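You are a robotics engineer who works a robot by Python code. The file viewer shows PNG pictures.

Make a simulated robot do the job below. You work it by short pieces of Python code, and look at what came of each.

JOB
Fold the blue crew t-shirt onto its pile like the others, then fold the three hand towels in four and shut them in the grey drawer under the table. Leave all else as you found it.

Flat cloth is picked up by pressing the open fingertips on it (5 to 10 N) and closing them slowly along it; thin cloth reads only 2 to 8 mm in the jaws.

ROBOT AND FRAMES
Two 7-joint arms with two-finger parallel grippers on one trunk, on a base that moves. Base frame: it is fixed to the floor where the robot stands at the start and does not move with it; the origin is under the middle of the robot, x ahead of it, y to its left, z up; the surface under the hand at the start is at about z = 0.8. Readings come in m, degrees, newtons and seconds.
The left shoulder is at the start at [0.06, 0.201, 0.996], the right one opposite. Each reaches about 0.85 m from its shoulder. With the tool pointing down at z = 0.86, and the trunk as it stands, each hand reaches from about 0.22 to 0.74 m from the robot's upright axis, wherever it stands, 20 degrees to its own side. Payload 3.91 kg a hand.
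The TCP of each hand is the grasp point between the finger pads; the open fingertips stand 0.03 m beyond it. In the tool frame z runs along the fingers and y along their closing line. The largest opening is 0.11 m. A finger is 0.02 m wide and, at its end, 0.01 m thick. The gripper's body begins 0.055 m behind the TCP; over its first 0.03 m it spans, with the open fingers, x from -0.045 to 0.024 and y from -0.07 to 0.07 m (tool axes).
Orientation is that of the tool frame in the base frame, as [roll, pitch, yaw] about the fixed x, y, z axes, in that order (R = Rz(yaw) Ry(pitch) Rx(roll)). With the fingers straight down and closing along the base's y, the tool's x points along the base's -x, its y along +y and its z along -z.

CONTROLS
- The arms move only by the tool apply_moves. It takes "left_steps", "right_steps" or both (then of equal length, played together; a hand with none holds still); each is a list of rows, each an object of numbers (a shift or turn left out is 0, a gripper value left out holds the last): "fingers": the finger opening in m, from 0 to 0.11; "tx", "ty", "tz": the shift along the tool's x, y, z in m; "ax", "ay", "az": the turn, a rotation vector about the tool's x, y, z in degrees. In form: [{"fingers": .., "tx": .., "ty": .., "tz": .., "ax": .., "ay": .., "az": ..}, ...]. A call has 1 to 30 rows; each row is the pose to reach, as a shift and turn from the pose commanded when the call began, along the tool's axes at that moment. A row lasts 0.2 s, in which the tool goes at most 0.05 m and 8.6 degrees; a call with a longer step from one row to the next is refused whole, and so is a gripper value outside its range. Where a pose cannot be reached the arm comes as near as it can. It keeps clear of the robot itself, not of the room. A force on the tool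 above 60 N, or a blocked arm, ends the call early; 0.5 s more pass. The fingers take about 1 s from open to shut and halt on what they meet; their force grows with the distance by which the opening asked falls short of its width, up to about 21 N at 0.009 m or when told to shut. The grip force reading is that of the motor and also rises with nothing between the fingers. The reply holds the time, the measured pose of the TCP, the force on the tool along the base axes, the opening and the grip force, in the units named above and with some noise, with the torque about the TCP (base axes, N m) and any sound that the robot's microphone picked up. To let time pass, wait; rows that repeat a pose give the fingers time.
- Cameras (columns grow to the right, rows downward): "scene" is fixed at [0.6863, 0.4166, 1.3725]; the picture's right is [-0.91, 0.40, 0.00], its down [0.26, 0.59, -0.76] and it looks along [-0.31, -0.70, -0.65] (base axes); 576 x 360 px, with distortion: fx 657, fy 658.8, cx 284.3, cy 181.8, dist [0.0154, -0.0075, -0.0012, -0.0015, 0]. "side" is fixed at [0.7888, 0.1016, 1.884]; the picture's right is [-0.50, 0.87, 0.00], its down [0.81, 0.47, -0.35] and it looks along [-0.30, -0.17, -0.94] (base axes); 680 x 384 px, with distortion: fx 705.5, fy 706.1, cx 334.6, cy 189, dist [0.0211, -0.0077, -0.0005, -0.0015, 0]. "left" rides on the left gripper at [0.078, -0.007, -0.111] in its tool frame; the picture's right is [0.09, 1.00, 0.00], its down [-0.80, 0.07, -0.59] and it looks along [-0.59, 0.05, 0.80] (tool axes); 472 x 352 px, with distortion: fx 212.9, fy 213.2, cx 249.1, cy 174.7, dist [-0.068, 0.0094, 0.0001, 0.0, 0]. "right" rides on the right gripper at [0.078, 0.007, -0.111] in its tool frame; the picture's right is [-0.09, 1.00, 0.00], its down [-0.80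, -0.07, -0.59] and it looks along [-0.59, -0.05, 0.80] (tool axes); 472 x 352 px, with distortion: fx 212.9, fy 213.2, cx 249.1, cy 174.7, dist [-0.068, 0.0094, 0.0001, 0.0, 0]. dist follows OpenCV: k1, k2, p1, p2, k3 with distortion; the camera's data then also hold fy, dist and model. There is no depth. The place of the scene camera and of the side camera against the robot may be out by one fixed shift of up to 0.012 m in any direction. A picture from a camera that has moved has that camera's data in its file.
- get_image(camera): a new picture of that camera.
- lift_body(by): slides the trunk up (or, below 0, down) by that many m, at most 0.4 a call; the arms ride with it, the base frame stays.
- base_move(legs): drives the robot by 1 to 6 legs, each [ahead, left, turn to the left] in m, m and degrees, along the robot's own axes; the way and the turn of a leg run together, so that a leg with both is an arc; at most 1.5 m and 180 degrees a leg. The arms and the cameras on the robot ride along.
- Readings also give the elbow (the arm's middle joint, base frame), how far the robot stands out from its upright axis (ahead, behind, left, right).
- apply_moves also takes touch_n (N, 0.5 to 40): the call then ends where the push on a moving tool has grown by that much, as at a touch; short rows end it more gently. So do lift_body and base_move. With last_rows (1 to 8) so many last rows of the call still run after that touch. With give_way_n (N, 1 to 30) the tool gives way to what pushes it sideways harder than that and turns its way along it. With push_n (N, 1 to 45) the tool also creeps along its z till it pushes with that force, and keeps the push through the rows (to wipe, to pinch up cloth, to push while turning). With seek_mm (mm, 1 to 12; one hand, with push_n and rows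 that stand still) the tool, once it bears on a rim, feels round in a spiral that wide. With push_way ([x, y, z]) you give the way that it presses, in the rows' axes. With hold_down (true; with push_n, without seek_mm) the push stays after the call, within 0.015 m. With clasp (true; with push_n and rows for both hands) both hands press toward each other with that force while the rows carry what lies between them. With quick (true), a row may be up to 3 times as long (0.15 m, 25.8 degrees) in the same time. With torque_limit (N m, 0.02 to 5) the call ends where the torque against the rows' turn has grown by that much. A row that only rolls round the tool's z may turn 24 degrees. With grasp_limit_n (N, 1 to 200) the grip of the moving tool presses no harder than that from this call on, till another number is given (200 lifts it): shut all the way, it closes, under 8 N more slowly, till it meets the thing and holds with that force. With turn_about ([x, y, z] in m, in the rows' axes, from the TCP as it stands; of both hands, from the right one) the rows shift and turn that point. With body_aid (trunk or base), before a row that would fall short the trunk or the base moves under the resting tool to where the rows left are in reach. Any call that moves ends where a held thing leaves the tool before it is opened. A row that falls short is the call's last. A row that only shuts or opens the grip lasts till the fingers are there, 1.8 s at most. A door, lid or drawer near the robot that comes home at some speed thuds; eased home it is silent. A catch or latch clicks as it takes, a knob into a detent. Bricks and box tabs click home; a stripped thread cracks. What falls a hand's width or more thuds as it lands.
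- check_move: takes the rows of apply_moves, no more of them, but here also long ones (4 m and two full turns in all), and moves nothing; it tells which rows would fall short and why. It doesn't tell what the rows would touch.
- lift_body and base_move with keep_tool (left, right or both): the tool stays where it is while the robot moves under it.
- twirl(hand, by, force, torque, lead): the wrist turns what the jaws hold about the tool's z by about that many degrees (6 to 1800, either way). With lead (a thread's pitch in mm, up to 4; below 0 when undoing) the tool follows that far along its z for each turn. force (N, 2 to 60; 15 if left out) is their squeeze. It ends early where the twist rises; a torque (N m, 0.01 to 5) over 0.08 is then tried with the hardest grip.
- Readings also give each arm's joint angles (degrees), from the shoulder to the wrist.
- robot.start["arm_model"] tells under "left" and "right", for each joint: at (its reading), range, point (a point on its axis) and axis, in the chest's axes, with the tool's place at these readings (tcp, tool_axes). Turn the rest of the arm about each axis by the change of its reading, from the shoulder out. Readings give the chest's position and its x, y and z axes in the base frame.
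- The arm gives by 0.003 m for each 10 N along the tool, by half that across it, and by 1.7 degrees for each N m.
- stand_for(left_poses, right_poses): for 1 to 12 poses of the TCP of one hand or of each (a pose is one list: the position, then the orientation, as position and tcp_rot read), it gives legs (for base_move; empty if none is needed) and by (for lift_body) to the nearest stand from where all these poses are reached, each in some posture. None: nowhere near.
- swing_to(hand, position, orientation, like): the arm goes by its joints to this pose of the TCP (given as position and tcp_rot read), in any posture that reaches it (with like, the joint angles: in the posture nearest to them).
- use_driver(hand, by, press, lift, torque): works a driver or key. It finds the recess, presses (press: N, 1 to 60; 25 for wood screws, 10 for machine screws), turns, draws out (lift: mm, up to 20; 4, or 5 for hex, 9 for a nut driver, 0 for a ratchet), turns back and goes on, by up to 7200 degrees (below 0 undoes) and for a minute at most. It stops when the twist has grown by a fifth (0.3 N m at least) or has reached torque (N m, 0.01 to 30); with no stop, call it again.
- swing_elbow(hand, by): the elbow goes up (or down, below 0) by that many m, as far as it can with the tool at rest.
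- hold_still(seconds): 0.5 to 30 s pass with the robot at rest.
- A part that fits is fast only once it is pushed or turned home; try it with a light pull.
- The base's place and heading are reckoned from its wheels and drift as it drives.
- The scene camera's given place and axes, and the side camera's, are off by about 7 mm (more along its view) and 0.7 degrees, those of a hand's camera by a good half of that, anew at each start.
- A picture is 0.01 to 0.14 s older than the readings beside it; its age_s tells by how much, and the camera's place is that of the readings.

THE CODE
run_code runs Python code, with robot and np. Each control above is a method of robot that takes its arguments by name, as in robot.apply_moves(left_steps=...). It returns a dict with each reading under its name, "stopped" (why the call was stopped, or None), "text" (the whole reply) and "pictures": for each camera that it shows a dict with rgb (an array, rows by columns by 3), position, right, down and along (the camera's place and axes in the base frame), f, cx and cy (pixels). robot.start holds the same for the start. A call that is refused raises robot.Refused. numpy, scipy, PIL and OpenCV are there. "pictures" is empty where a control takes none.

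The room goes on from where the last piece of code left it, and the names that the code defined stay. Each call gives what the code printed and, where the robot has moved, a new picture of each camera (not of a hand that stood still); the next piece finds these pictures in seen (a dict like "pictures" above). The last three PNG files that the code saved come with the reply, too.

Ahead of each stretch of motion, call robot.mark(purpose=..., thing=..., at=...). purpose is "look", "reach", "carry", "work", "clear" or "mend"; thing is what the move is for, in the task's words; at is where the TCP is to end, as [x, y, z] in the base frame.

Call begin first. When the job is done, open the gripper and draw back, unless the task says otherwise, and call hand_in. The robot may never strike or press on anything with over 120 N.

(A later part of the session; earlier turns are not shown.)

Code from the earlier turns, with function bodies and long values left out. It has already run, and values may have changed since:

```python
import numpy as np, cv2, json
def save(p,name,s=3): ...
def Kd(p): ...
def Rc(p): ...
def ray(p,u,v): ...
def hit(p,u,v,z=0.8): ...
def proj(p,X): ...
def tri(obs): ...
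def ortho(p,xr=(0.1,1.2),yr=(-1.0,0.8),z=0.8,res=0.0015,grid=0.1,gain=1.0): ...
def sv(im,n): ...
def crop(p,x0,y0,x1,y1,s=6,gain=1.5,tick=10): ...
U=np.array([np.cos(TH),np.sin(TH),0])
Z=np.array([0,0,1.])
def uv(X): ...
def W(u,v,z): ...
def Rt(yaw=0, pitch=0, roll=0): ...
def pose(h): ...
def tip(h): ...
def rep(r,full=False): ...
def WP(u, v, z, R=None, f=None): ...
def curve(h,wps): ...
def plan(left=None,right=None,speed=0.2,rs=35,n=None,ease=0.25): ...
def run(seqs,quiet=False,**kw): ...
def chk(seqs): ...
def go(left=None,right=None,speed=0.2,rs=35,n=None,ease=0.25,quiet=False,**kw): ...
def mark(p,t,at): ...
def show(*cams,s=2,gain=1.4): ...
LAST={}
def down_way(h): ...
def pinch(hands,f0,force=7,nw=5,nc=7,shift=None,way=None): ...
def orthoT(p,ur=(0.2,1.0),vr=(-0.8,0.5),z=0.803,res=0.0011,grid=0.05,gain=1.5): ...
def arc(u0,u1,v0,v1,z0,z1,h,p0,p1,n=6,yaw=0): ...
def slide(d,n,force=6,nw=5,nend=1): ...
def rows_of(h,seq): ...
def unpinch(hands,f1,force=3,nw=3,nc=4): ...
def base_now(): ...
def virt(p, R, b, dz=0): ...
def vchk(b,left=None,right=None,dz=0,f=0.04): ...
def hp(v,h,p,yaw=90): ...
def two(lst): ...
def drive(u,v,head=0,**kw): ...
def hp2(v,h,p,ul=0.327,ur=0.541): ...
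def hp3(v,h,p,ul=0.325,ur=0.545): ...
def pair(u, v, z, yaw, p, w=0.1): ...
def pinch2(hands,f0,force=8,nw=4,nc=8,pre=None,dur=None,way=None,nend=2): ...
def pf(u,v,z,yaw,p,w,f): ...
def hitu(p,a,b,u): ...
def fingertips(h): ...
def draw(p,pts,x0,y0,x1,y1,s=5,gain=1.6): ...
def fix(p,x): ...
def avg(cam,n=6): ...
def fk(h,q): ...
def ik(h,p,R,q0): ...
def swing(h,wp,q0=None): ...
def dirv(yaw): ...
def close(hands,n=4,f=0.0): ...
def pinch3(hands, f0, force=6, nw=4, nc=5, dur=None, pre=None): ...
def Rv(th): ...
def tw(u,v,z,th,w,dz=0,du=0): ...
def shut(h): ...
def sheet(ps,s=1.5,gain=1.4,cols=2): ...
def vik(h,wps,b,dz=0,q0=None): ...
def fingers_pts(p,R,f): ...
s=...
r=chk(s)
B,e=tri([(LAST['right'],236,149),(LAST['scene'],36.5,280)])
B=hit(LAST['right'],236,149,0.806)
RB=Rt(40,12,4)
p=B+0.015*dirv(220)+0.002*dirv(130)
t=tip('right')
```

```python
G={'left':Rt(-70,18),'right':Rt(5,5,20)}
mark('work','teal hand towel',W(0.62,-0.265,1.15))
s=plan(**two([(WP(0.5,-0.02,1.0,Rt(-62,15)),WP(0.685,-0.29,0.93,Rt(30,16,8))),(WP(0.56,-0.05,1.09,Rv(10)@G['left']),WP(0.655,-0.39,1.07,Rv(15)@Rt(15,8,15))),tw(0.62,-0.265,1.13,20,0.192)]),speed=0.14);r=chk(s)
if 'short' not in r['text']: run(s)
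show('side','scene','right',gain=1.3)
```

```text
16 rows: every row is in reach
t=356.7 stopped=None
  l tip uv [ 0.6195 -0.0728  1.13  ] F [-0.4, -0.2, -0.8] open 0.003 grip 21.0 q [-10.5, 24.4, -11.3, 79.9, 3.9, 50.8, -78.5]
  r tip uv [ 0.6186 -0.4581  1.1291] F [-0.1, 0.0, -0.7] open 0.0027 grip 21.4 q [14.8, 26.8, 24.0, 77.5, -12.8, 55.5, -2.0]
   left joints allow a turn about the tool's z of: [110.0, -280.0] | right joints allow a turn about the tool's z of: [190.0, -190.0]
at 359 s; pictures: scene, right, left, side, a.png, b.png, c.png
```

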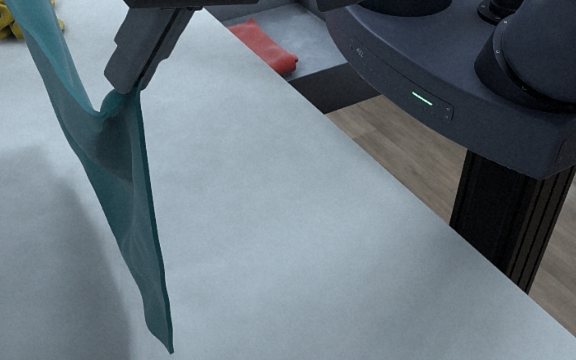

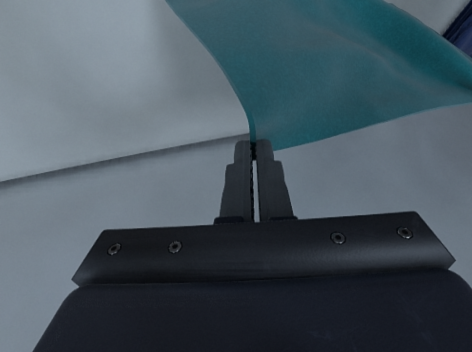

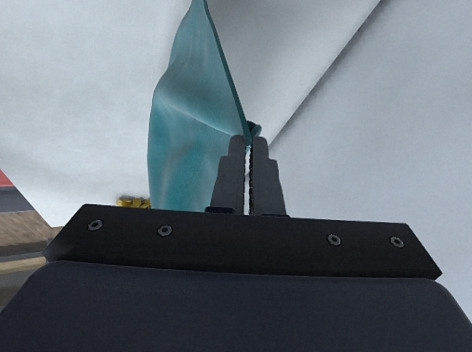

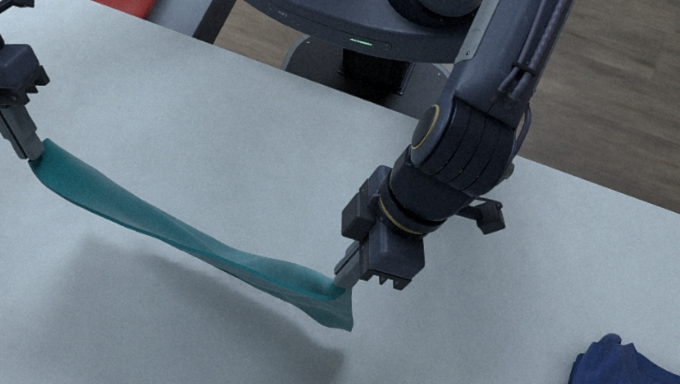

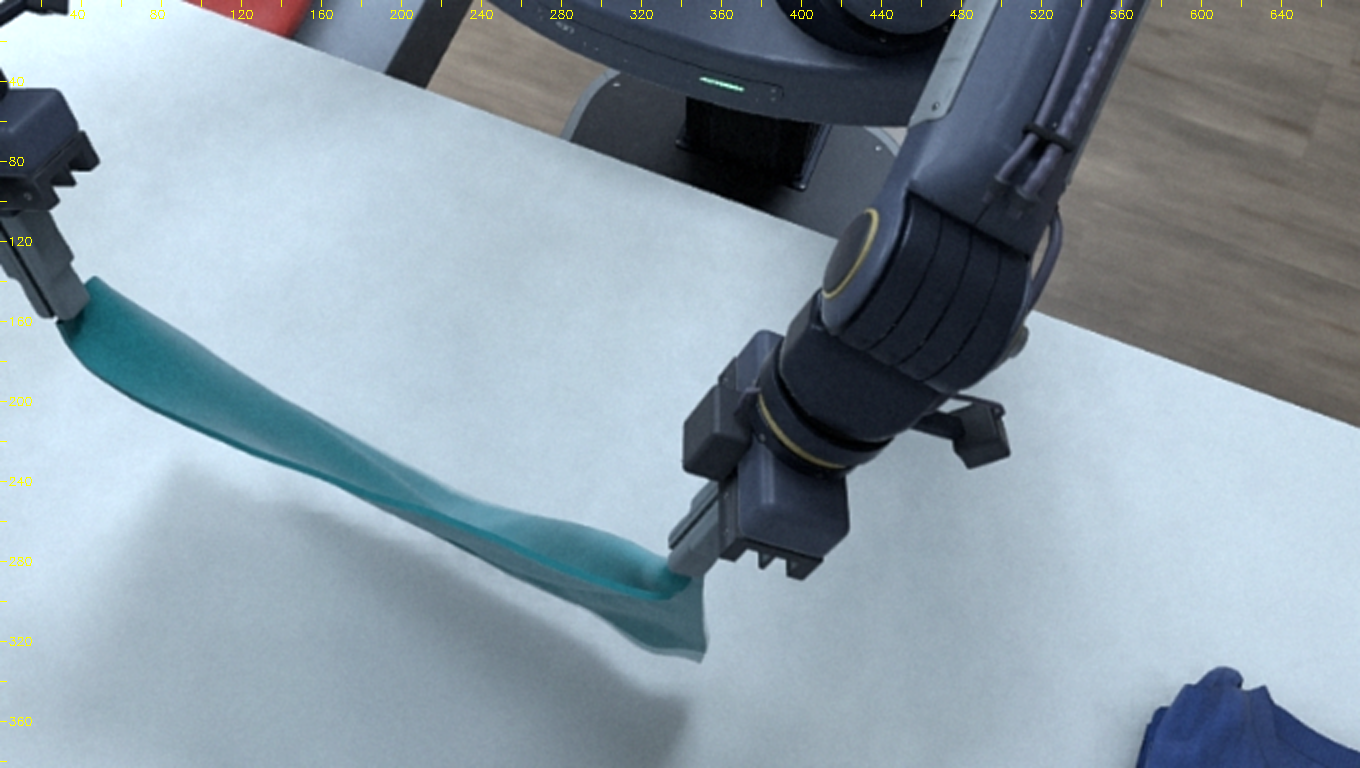

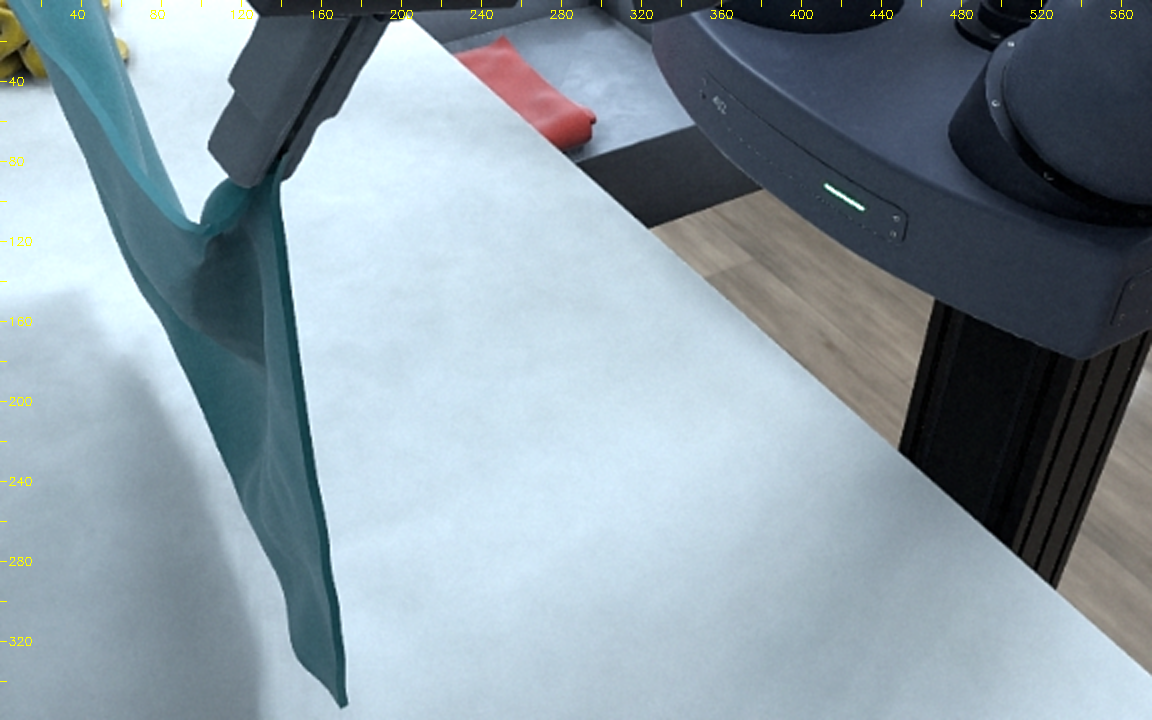

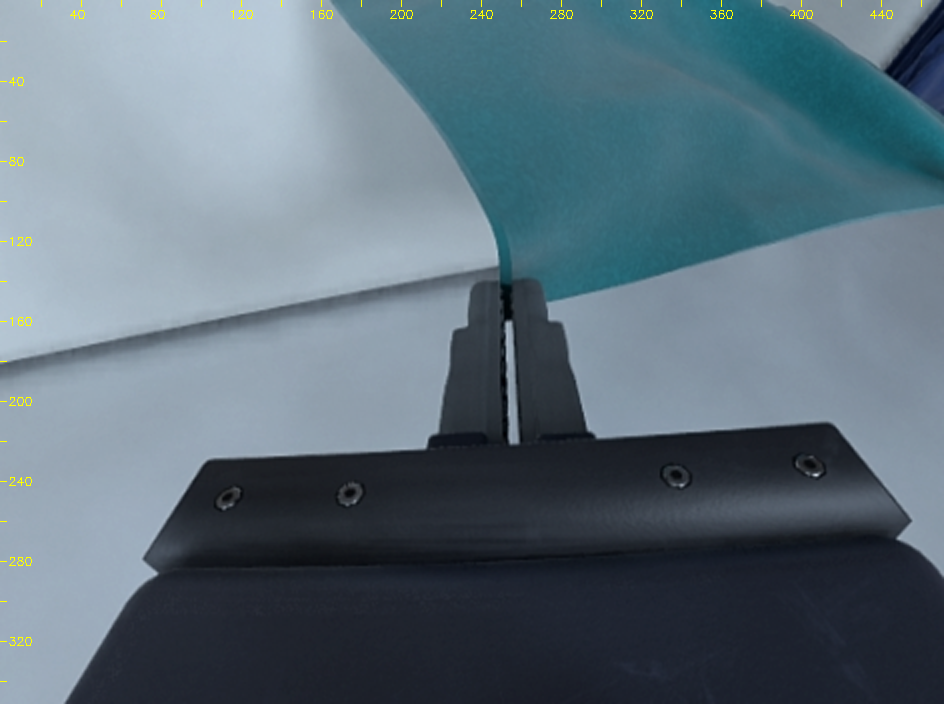

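```python
S_,Sc_,Rr=LAST['side'],LAST['scene'],LAST['right']
X,e=tri([(S_,351,329),(Sc_,171,353)]);print('C',uv(X),e)
def epi(p,px,q,poly,zr=(0.95,1.2)):
    poly=np.array(poly,float);pp=np.vstack([np.linspace(poly[i],poly[i+1],50) for i in range(len(poly)-1)])
    best=None
    for z in np.arange(*zr,0.0005):
        X=hit(p,*px,z);a,b=proj(q,X);d=np.hypot(pp[:,0]-a,pp[:,1]-b).min()
        if best is None or d<best[0]:best=(d,X)
    return best
polyR=[(275,150),(320,139),(360,128),(400,117),(440,107.5),(472,102)]
pts=[]
for px in [(45,180),(70,202),(110,222),(150,238),(190,253),(230,266),(270,283),(300,294)]:
    d,X=epi(S_,px,Rr,polyR);print(px,round(d,1),uv(X))
```

```text
C [ 0.6239 -0.0539  0.8434] [0.0013159914126223936, 0.0013159914126223303]
(45, 180) 6.8 [ 0.6438 -0.4319  1.124 ]
(70, 202) 0.3 [ 0.6543 -0.3982  1.112 ]
(110, 222) 0.3 [ 0.6575 -0.346   1.1075]
(150, 238) 0.1 [ 0.6568 -0.2957  1.105 ]
(190, 253) 0.3 [ 0.6551 -0.2462  1.1025]
(230, 266) 0.4 [ 0.6516 -0.1976  1.1025]
(270, 283) 0.2 [ 0.6521 -0.148   1.1005]
(300, 294) 0.2 [ 0.6511 -0.1115  1.102 ]
at 359 s; pictures: none, as the robot has not moved
```

```python
w=0.205;vc=-0.265
mark('work','teal hand towel',W(0.405,vc,0.95))
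s=plan(**two([tw(0.632,vc,1.09,20,0.203),tw(0.59,vc,1.066,20,w),tw(0.54,vc,1.044,18,w),tw(0.49,vc,1.007,14,w),tw(0.41,vc,0.924,8,w)]),speed=0.13);r=chk(s)
if 'short' not in r['text']: run(s)
show('side','scene',gain=1.3)
sv(orthoT(LAST['side'],(0.33,0.68),(-0.56,0.04),0.804,0.0005,0.05),'c.png')
```

```text
15 rows: every row is in reach
t=362.5 stopped=None
  l tip uv [ 0.4091 -0.06    0.9244] F [-0.2, -0.4, -0.1] open 0.003 grip 21.2 q [3.3, 19.1, -9.6, 127.6, 10.4, 19.7, -95.1]
  r tip uv [ 0.4091 -0.4694  0.9247] F [0.0, 0.0, -0.3] open 0.0027 grip 21.3 q [29.4, 21.0, 19.1, 125.4, -9.4, 24.4, -11.0]
   left joints allow a turn about the tool's z of: [150.0, -320.0] | right joints allow a turn about the tool's z of: [250.0, -210.0]
at 363 s; pictures: scene, right, left, side, a.png, b.png, c.png
```

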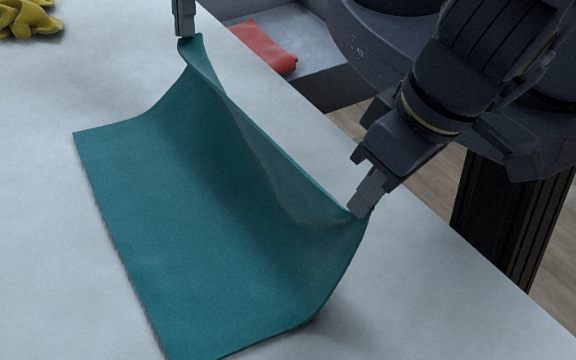

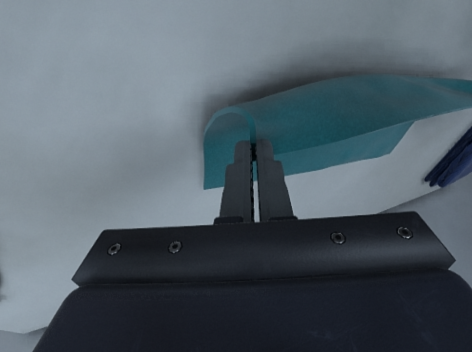

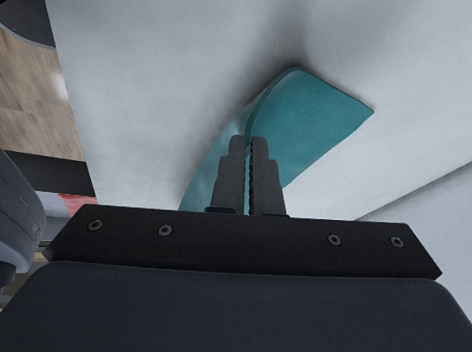

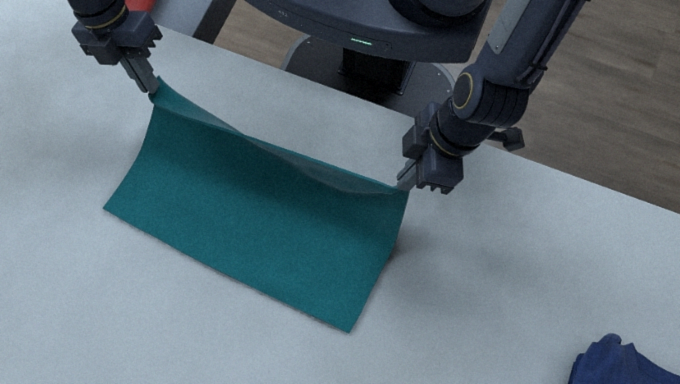

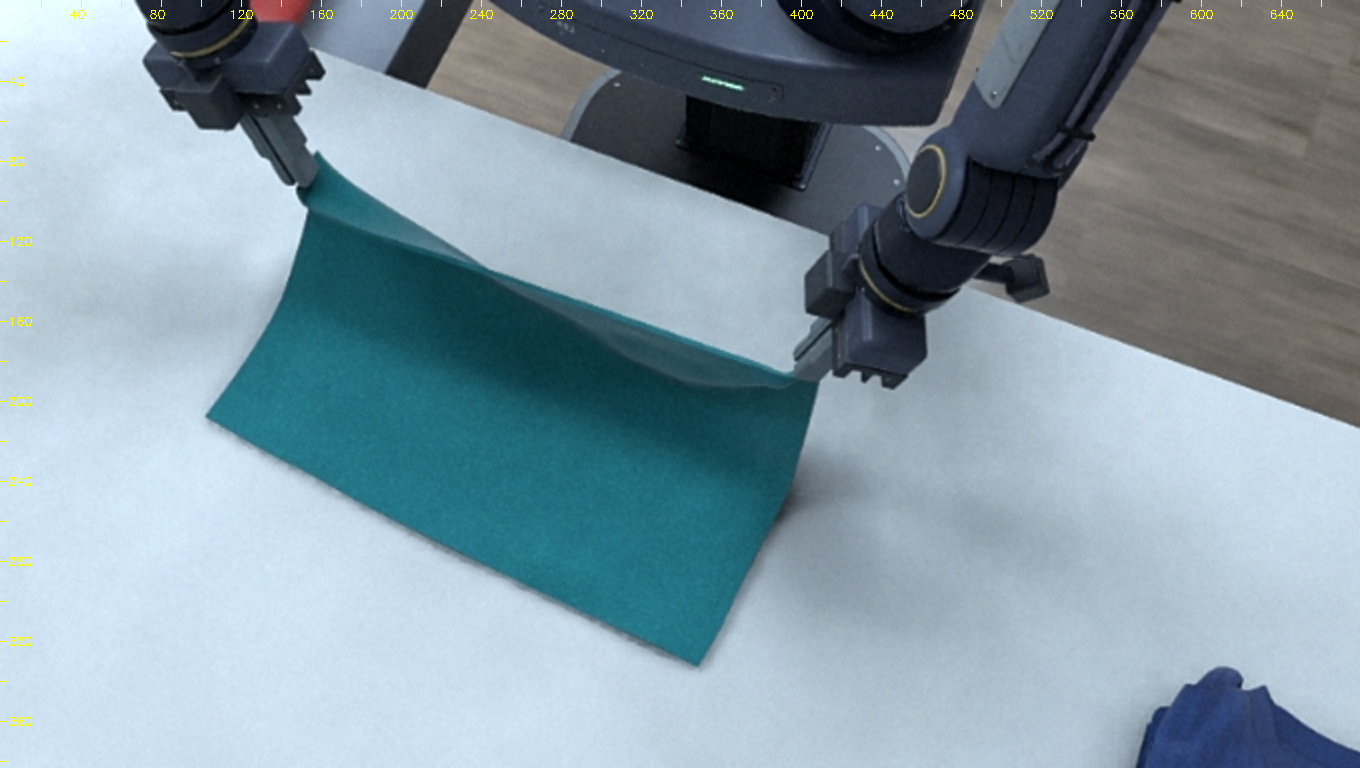

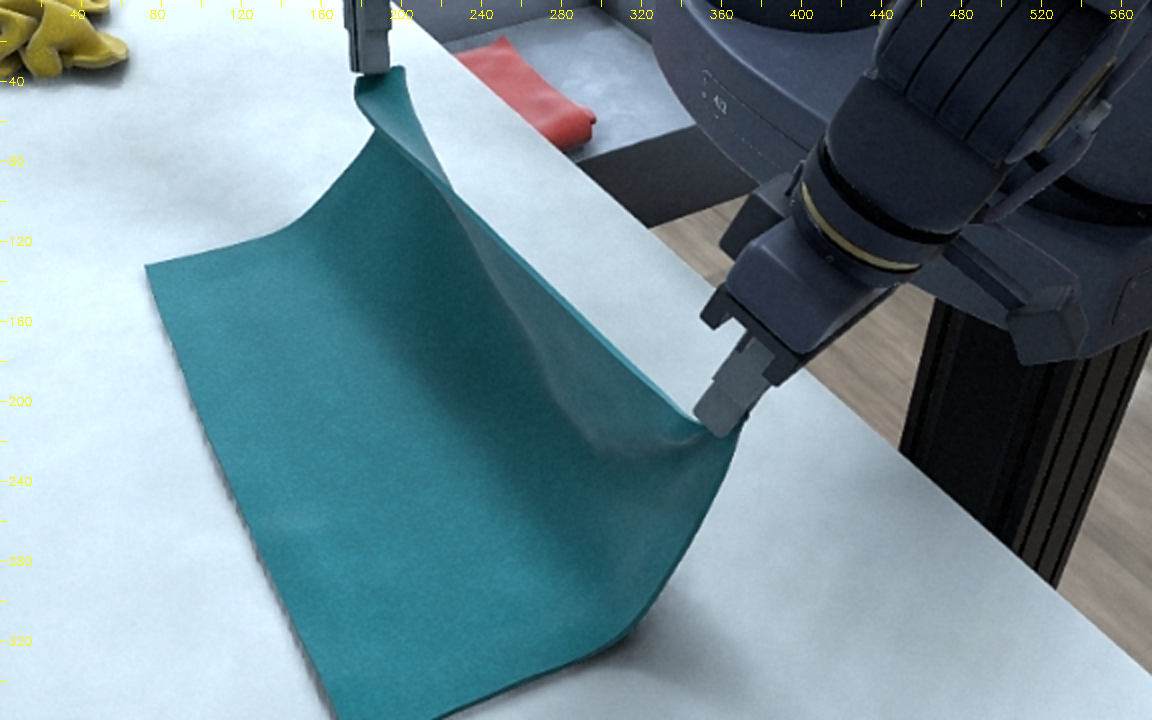

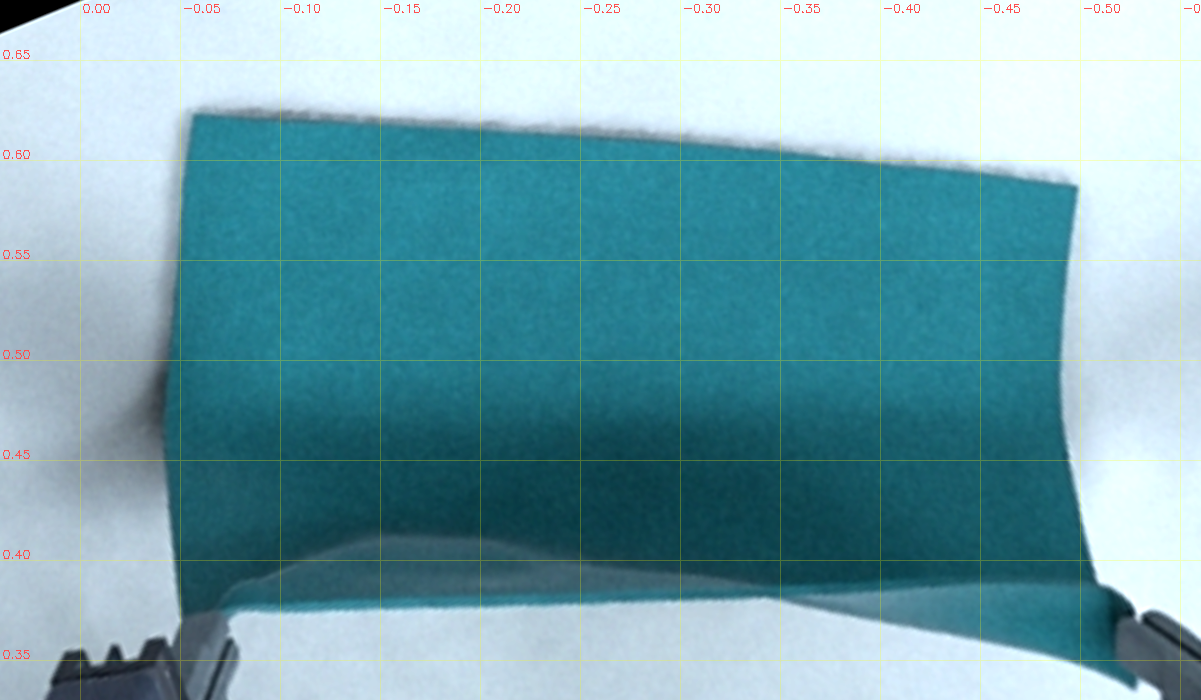

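```python
mark('work','teal hand towel',W(0.6,-0.273,0.845))
s=plan(**two([tw(0.475,-0.267,0.926,3,0.2055,du=0.01),tw(0.545,-0.271,0.875,-4,0.2055,du=0.02),tw(0.602,-0.273,0.818,-10,0.205,du=0.023)]),speed=0.12);r=chk(s)
if 'short' not in r['text']: run(s)
show('side','scene',gain=1.3)
sv(orthoT(LAST['side'],(0.38,0.68),(-0.56,0.04),0.808,0.0005,0.05),'c.png')
```

```text
13 rows: every row is in reach
t=365.9 stopped=None
  l tip uv [ 0.6242 -0.0684  0.8171] F [-0.6, -1.1, 1.2] open 0.003 grip 21.2 q [2.2, 66.5, -13.1, 58.4, 9.6, 59.1, -81.4]
  r tip uv [ 0.5791 -0.4784  0.8183] F [-0.2, -0.3, 0.6] open 0.0027 grip 20.9 q [18.8, 61.0, 12.6, 69.3, -14.1, 56.9, -4.5]
   left joints allow a turn about the tool's z of: [110.0, -270.0] | right joints allow a turn about the tool's z of: [210.0, -190.0]
at 366 s; pictures: scene, right, left, side, a.png, b.png, c.png
```

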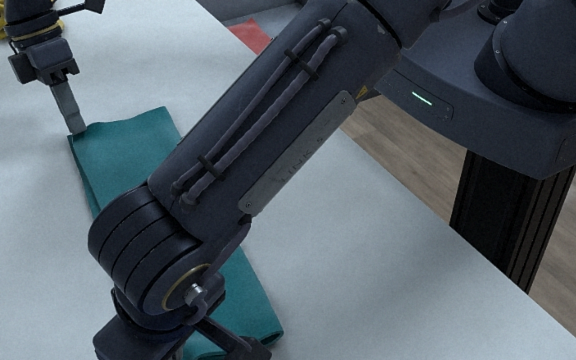

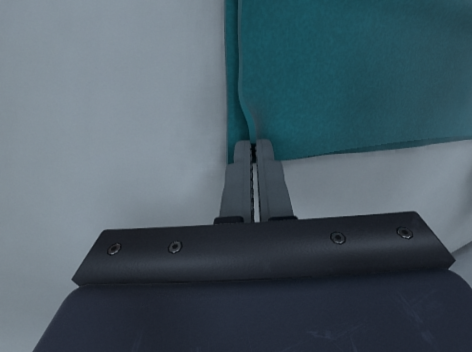

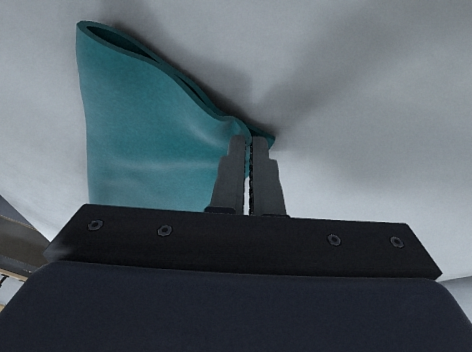

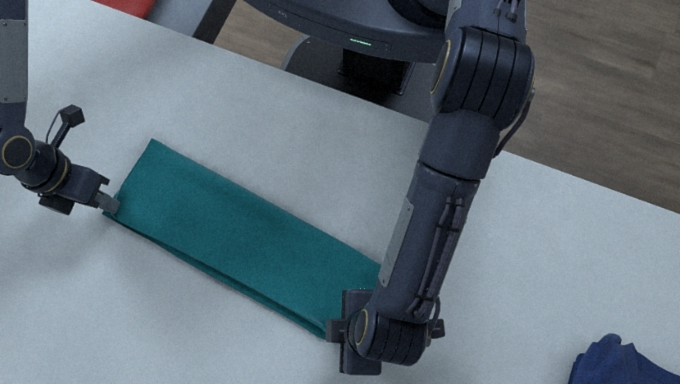

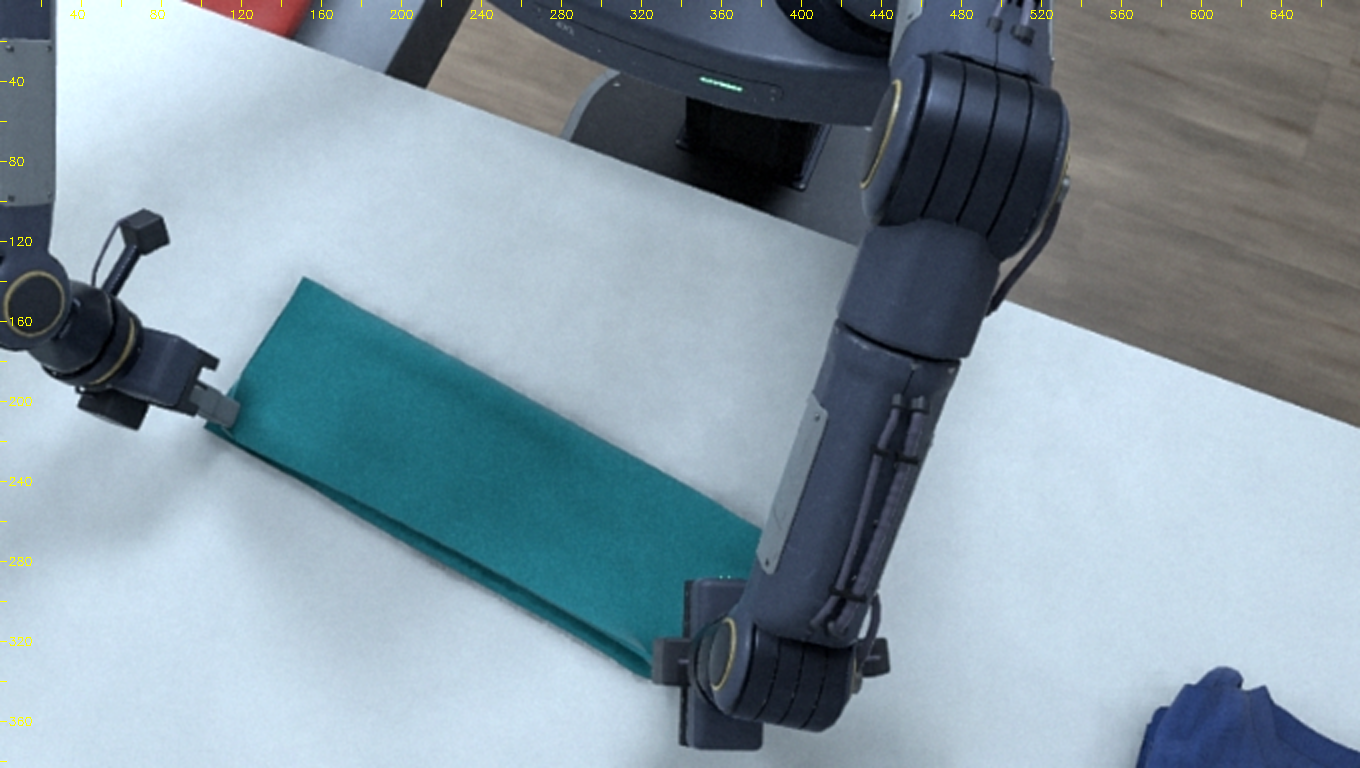

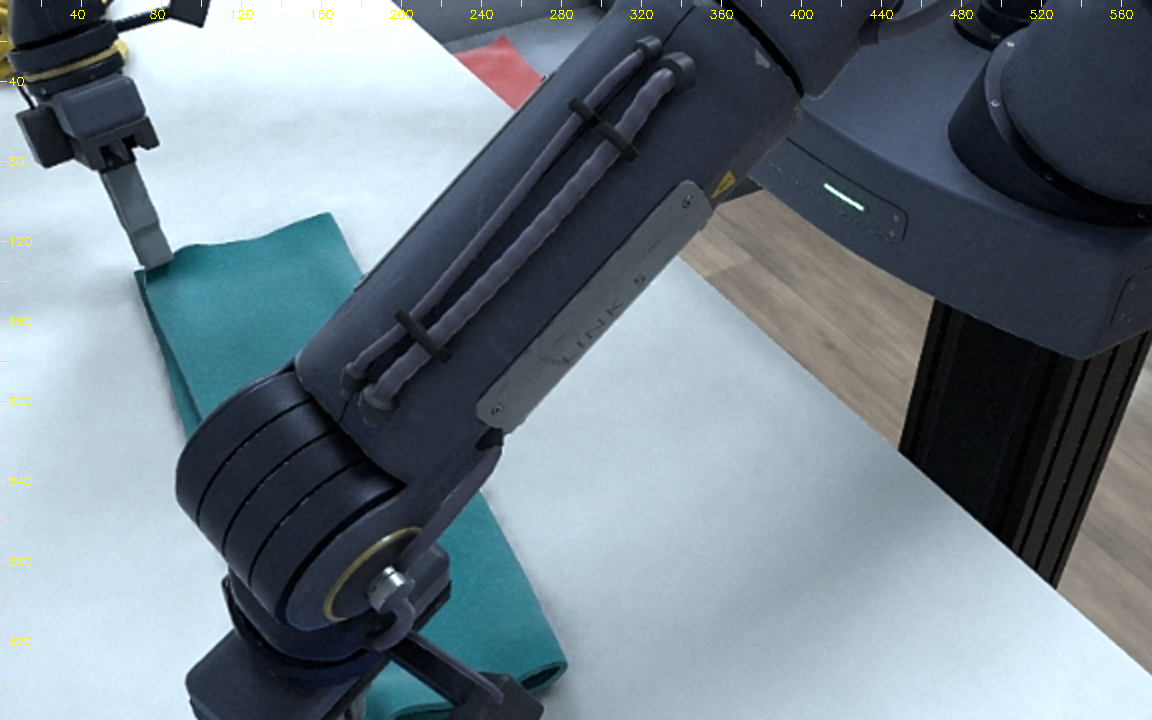

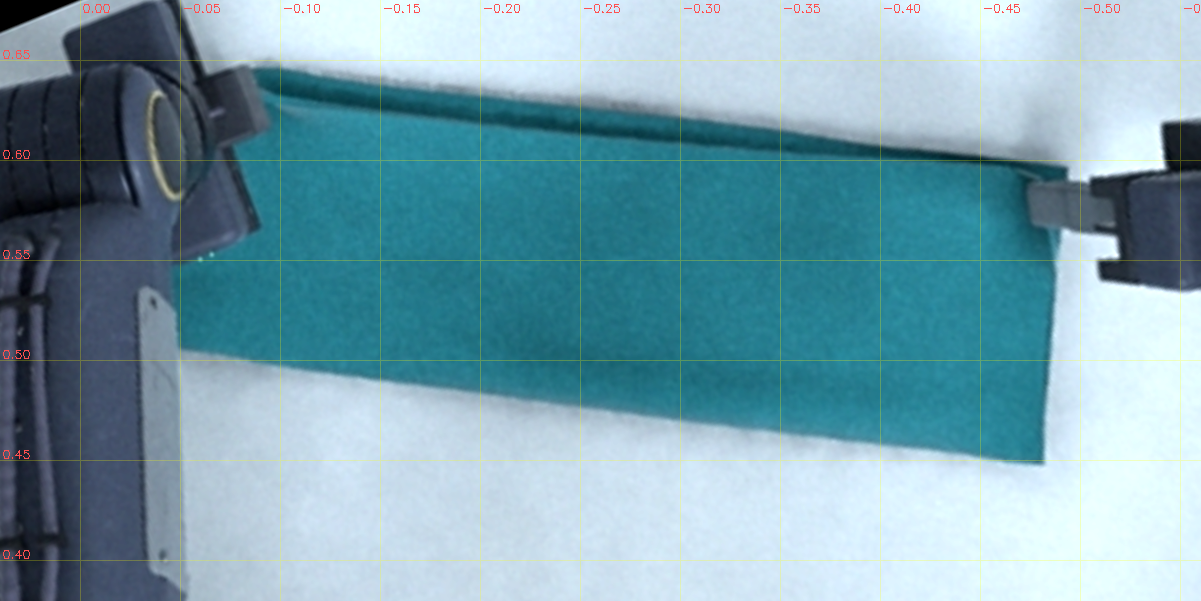

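```python
mark('clear','teal hand towel',W(0.56,-0.15,0.95))
tl,tr=tip('left'),tip('right');zl,zr=pose('left')[1][:,2],pose('right')[1][:,2]
go(left=[(tl+0.002*Z,None,0.02),(tl+0.005*Z,None,0.036)],right=[(tr+0.002*Z,None,0.02),(tr+0.005*Z,None,0.036)],n=3,quiet=True)
s=plan(left=[(tl-0.04*zl+0.005*Z,None,0.04),WP(0.6,-0.08,0.92,Rt(-45,8),0.06),WP(0.56,-0.13,0.94,Rt(-15,0),0.075)],right=[(tr-0.04*zr+0.005*Z,None,0.04),WP(0.5,-0.57,0.92,Rt(20,8,8),0.07),WP(0.36,-0.66,0.94,Rt(46,18),0.1)],speed=0.22);r=chk(s)
if 'short' not in r['text']: run(s)
show('side','scene',gain=1.3)
sv(orthoT(LAST['side'],(0.38,0.70),(-0.56,0.04),0.808,0.0005,0.05),'c.png')
```

```text
11 rows: every row is in reach
t=370.2 stopped=None
  l tip uv [ 0.5599 -0.1316  0.9393] F [-0.1, -0.5, -0.1] open 0.0737 grip 0.0 q [-32.9, 52.1, -37.8, 82.0, 10.8, 55.5, -14.9]
  r tip uv [ 0.3601 -0.6601  0.9409] F [-0.2, -0.3, -0.4] open 0.0995 grip 0.0 q [64.6, 11.8, 25.1, 117.6, -3.4, 37.5, -85.9]
   left joints allow a turn about the tool's z of: [190.0, -220.0] | right joints allow a turn about the tool's z of: [270.0, -140.0]
at 370 s; pictures: scene, right, left, side, a.png, b.png, c.png
```

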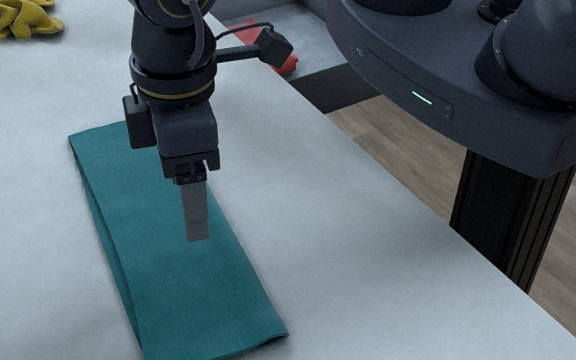

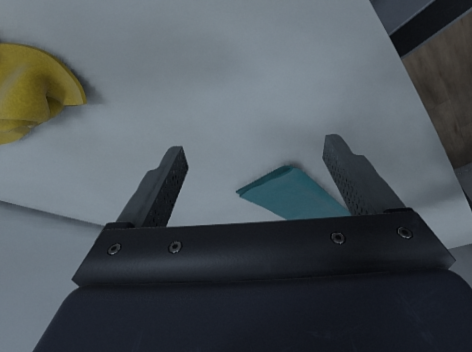

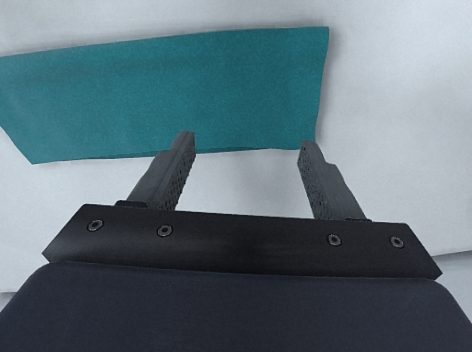

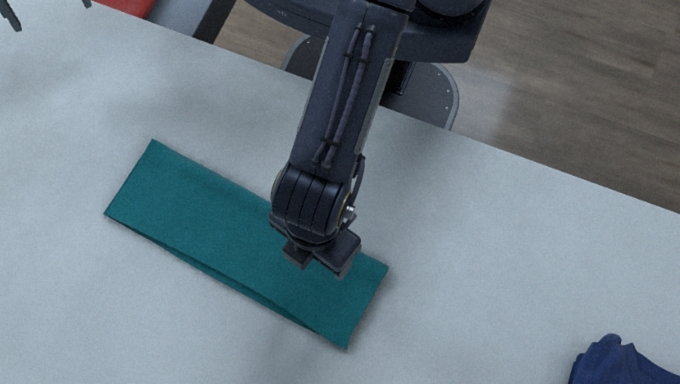

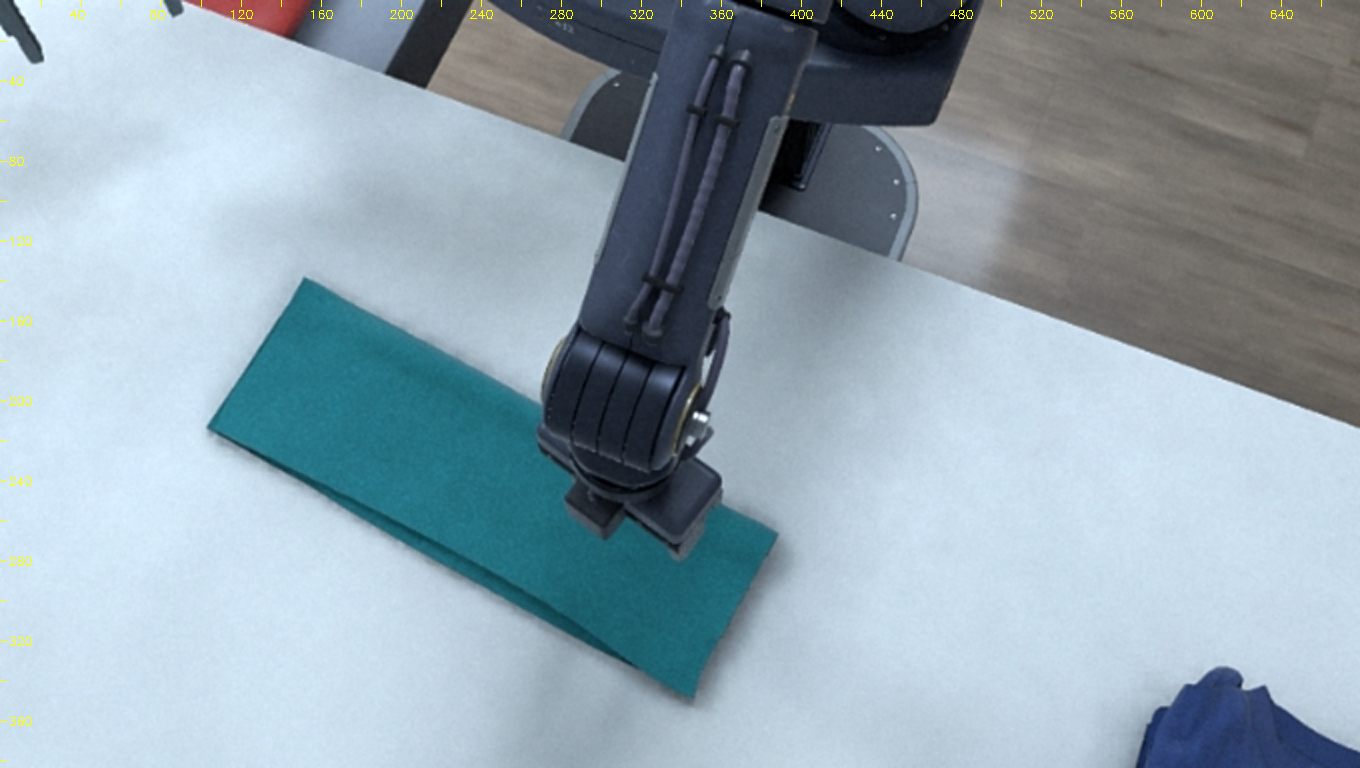

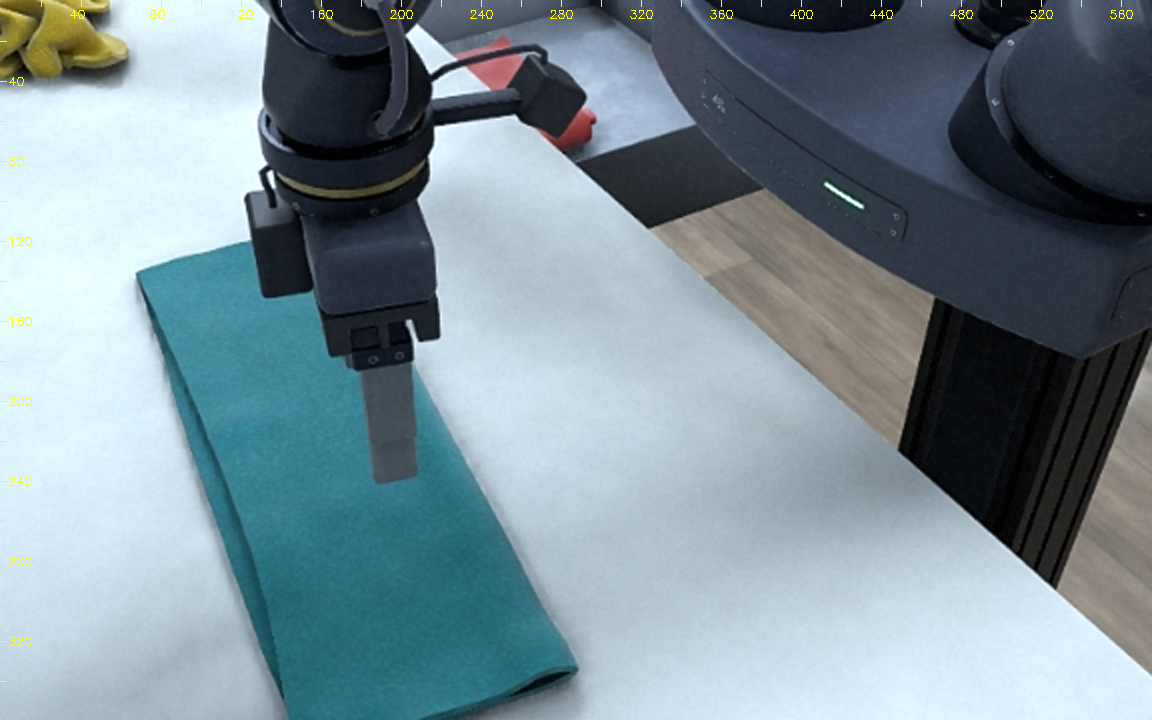

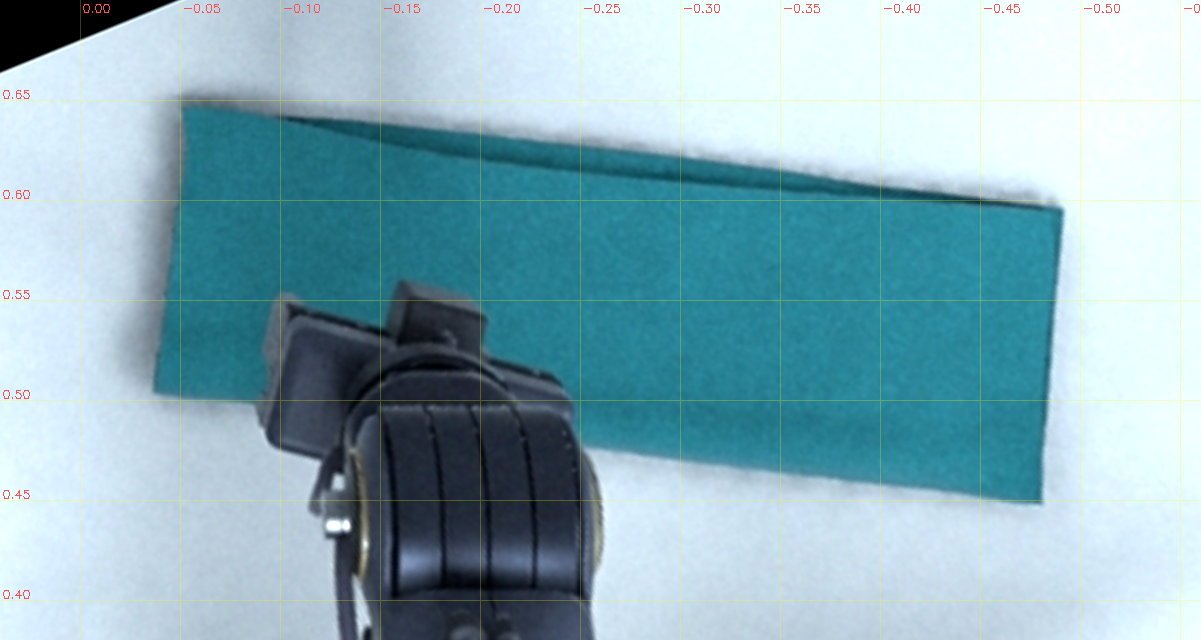

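```python
Lc=LAST['left']=seen['left'];YEL4=seen['right']
print(uv(hit(Lc,33,164,0.805)),uv(hit(Lc,328,27,0.815)),uv(hit(Lc,316,149,0.808)))
M=W(0.548,-0.264,0.818);RM=Rt(-7,0)
mark('reach','teal hand towel',M+0.03*Z)
s=plan(left=[WP(0.55,-0.245,0.88,RM,0.075),(M,RM,0.075)],speed=0.16);r=chk(s)
run(s)
mark('work','teal hand towel',W(0.548,-0.264,1.08))
pinch3(['left'],0.075,force=7,nw=3,nc=7)
show('left','scene',gain=1.3)
```

```text
[ 0.5989 -0.5003  0.805 ] [ 0.4998 -0.0367  0.815 ] [ 0.6516 -0.0478  0.808 ]
7 rows: every row is in reach
t=372.1 stopped=None
  l tip uv [ 0.5483 -0.2638  0.8178] F [-0.2, 0.0, -0.1] open 0.0737 grip 0.0 q [-38.9, 72.4, -33.1, 76.2, 19.0, 45.5, 3.6]
  r tip uv [ 0.3601 -0.66    0.9409] F [-0.1, -0.5, -0.2] open 0.0995 grip 0.0 q [64.6, 11.8, 25.1, 117.7, -3.4, 37.5, -85.9]
   left joints allow a turn about the tool's z of: [220.0, -190.0]
t=376.6 stopped=None
  l tip uv [ 0.5478 -0.2647  0.8072] F [-0.2, -1.5, 6.8] open 0.0145 grip 19.9 q [-38.6, 73.6, -32.7, 76.0, 19.1, 44.1, 3.8]
  r tip uv [ 0.3599 -0.6602  0.9409] F [-0.2, -0.5, -0.2] open 0.0995 grip 0.1 q [64.5, 11.8, 25.1, 117.6, -3.5, 37.5, -85.8]
   left joints allow a turn about the tool's z of: [220.0, -190.0]
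at 377 s; pictures: scene, left, side, a.png, b.png
```

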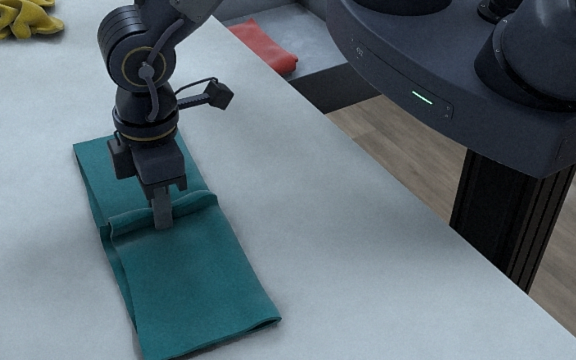

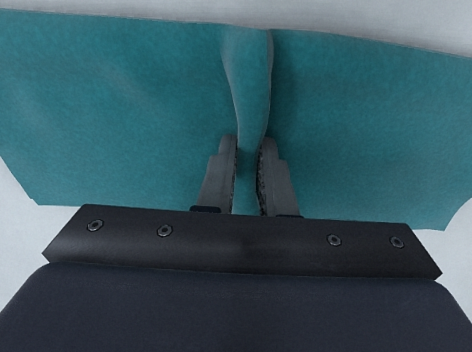

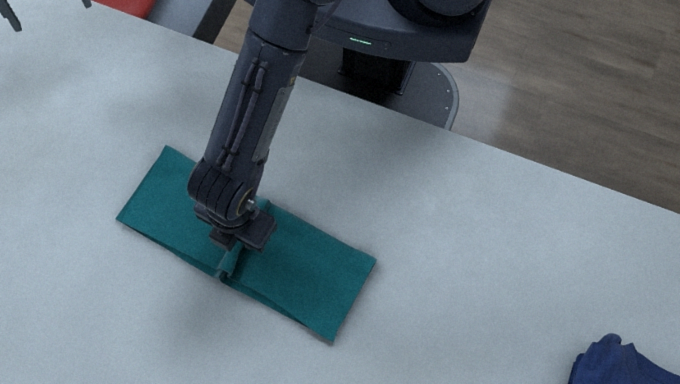

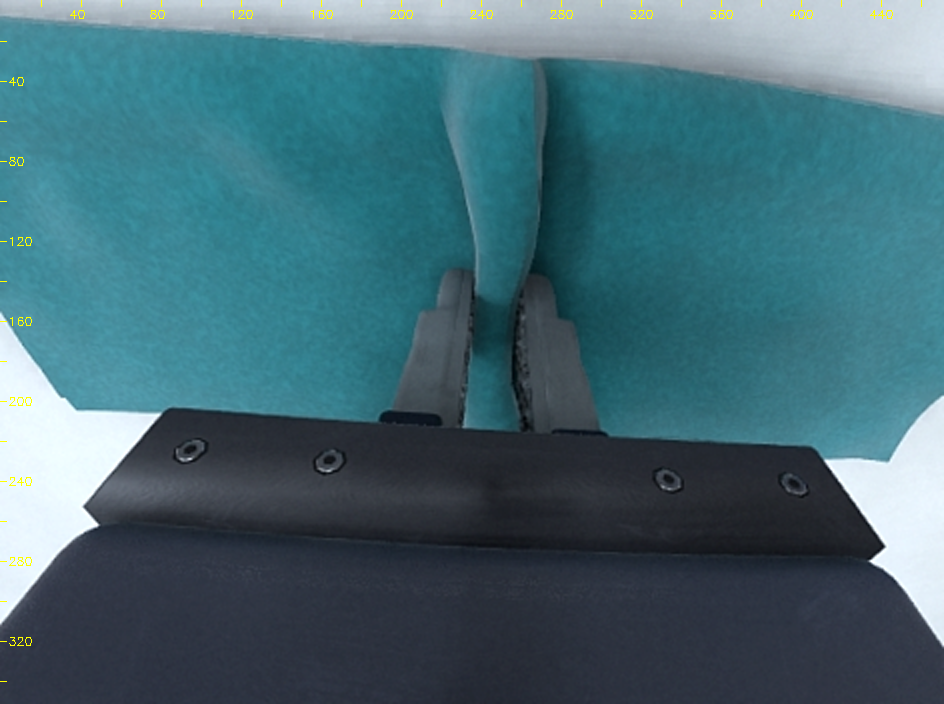

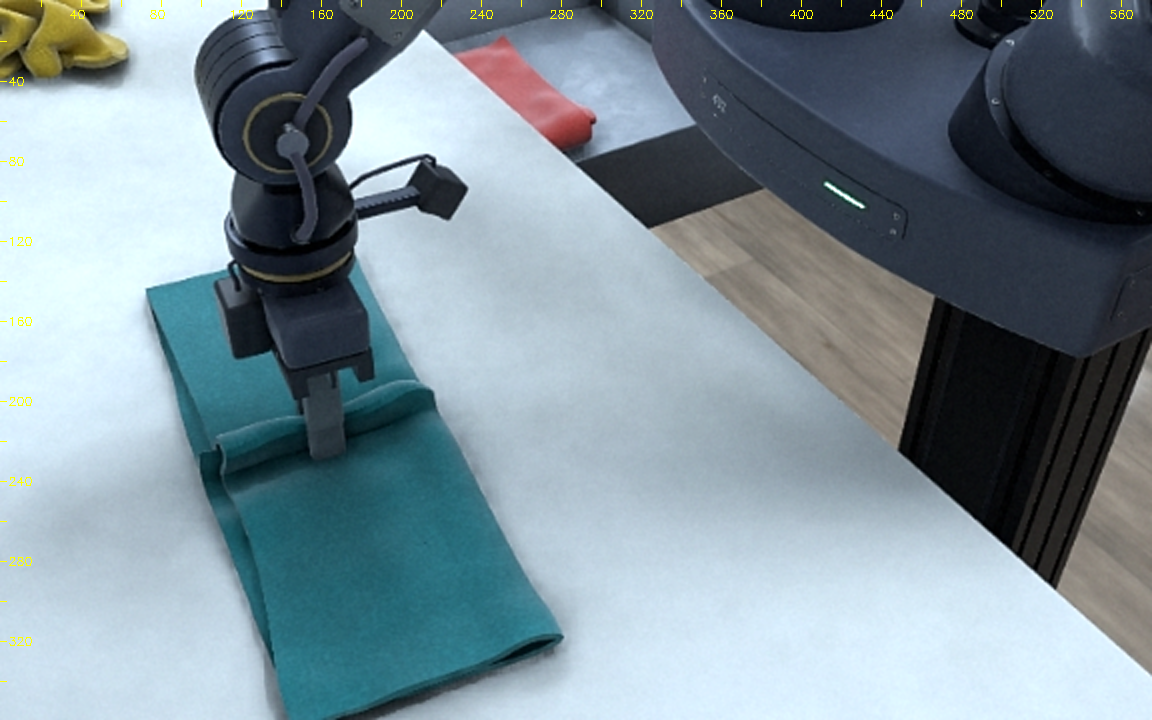

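```python
go(left=[WP(0.548,-0.264,0.93),WP(0.545,-0.264,1.05)],speed=0.14)
show('left','scene','side',gain=1.3)
```

```text
t=379.1 stopped=None
  l tip uv [ 0.5451 -0.263   1.0503] F [-0.4, -0.1, -0.9] open 0.014 grip 17.6 q [-49.0, 52.1, -40.4, 68.9, 12.2, 74.1, 8.3]
  r tip uv [ 0.36   -0.66    0.9409] F [0.0, -0.4, -0.1] open 0.0995 grip 0.0 q [64.6, 11.8, 25.1, 117.6, -3.4, 37.6, -85.8]
   left joints allow a turn about the tool's z of: [210.0, -190.0]
at 382 s; pictures: scene, left, side, a.png, b.png, c.png
```

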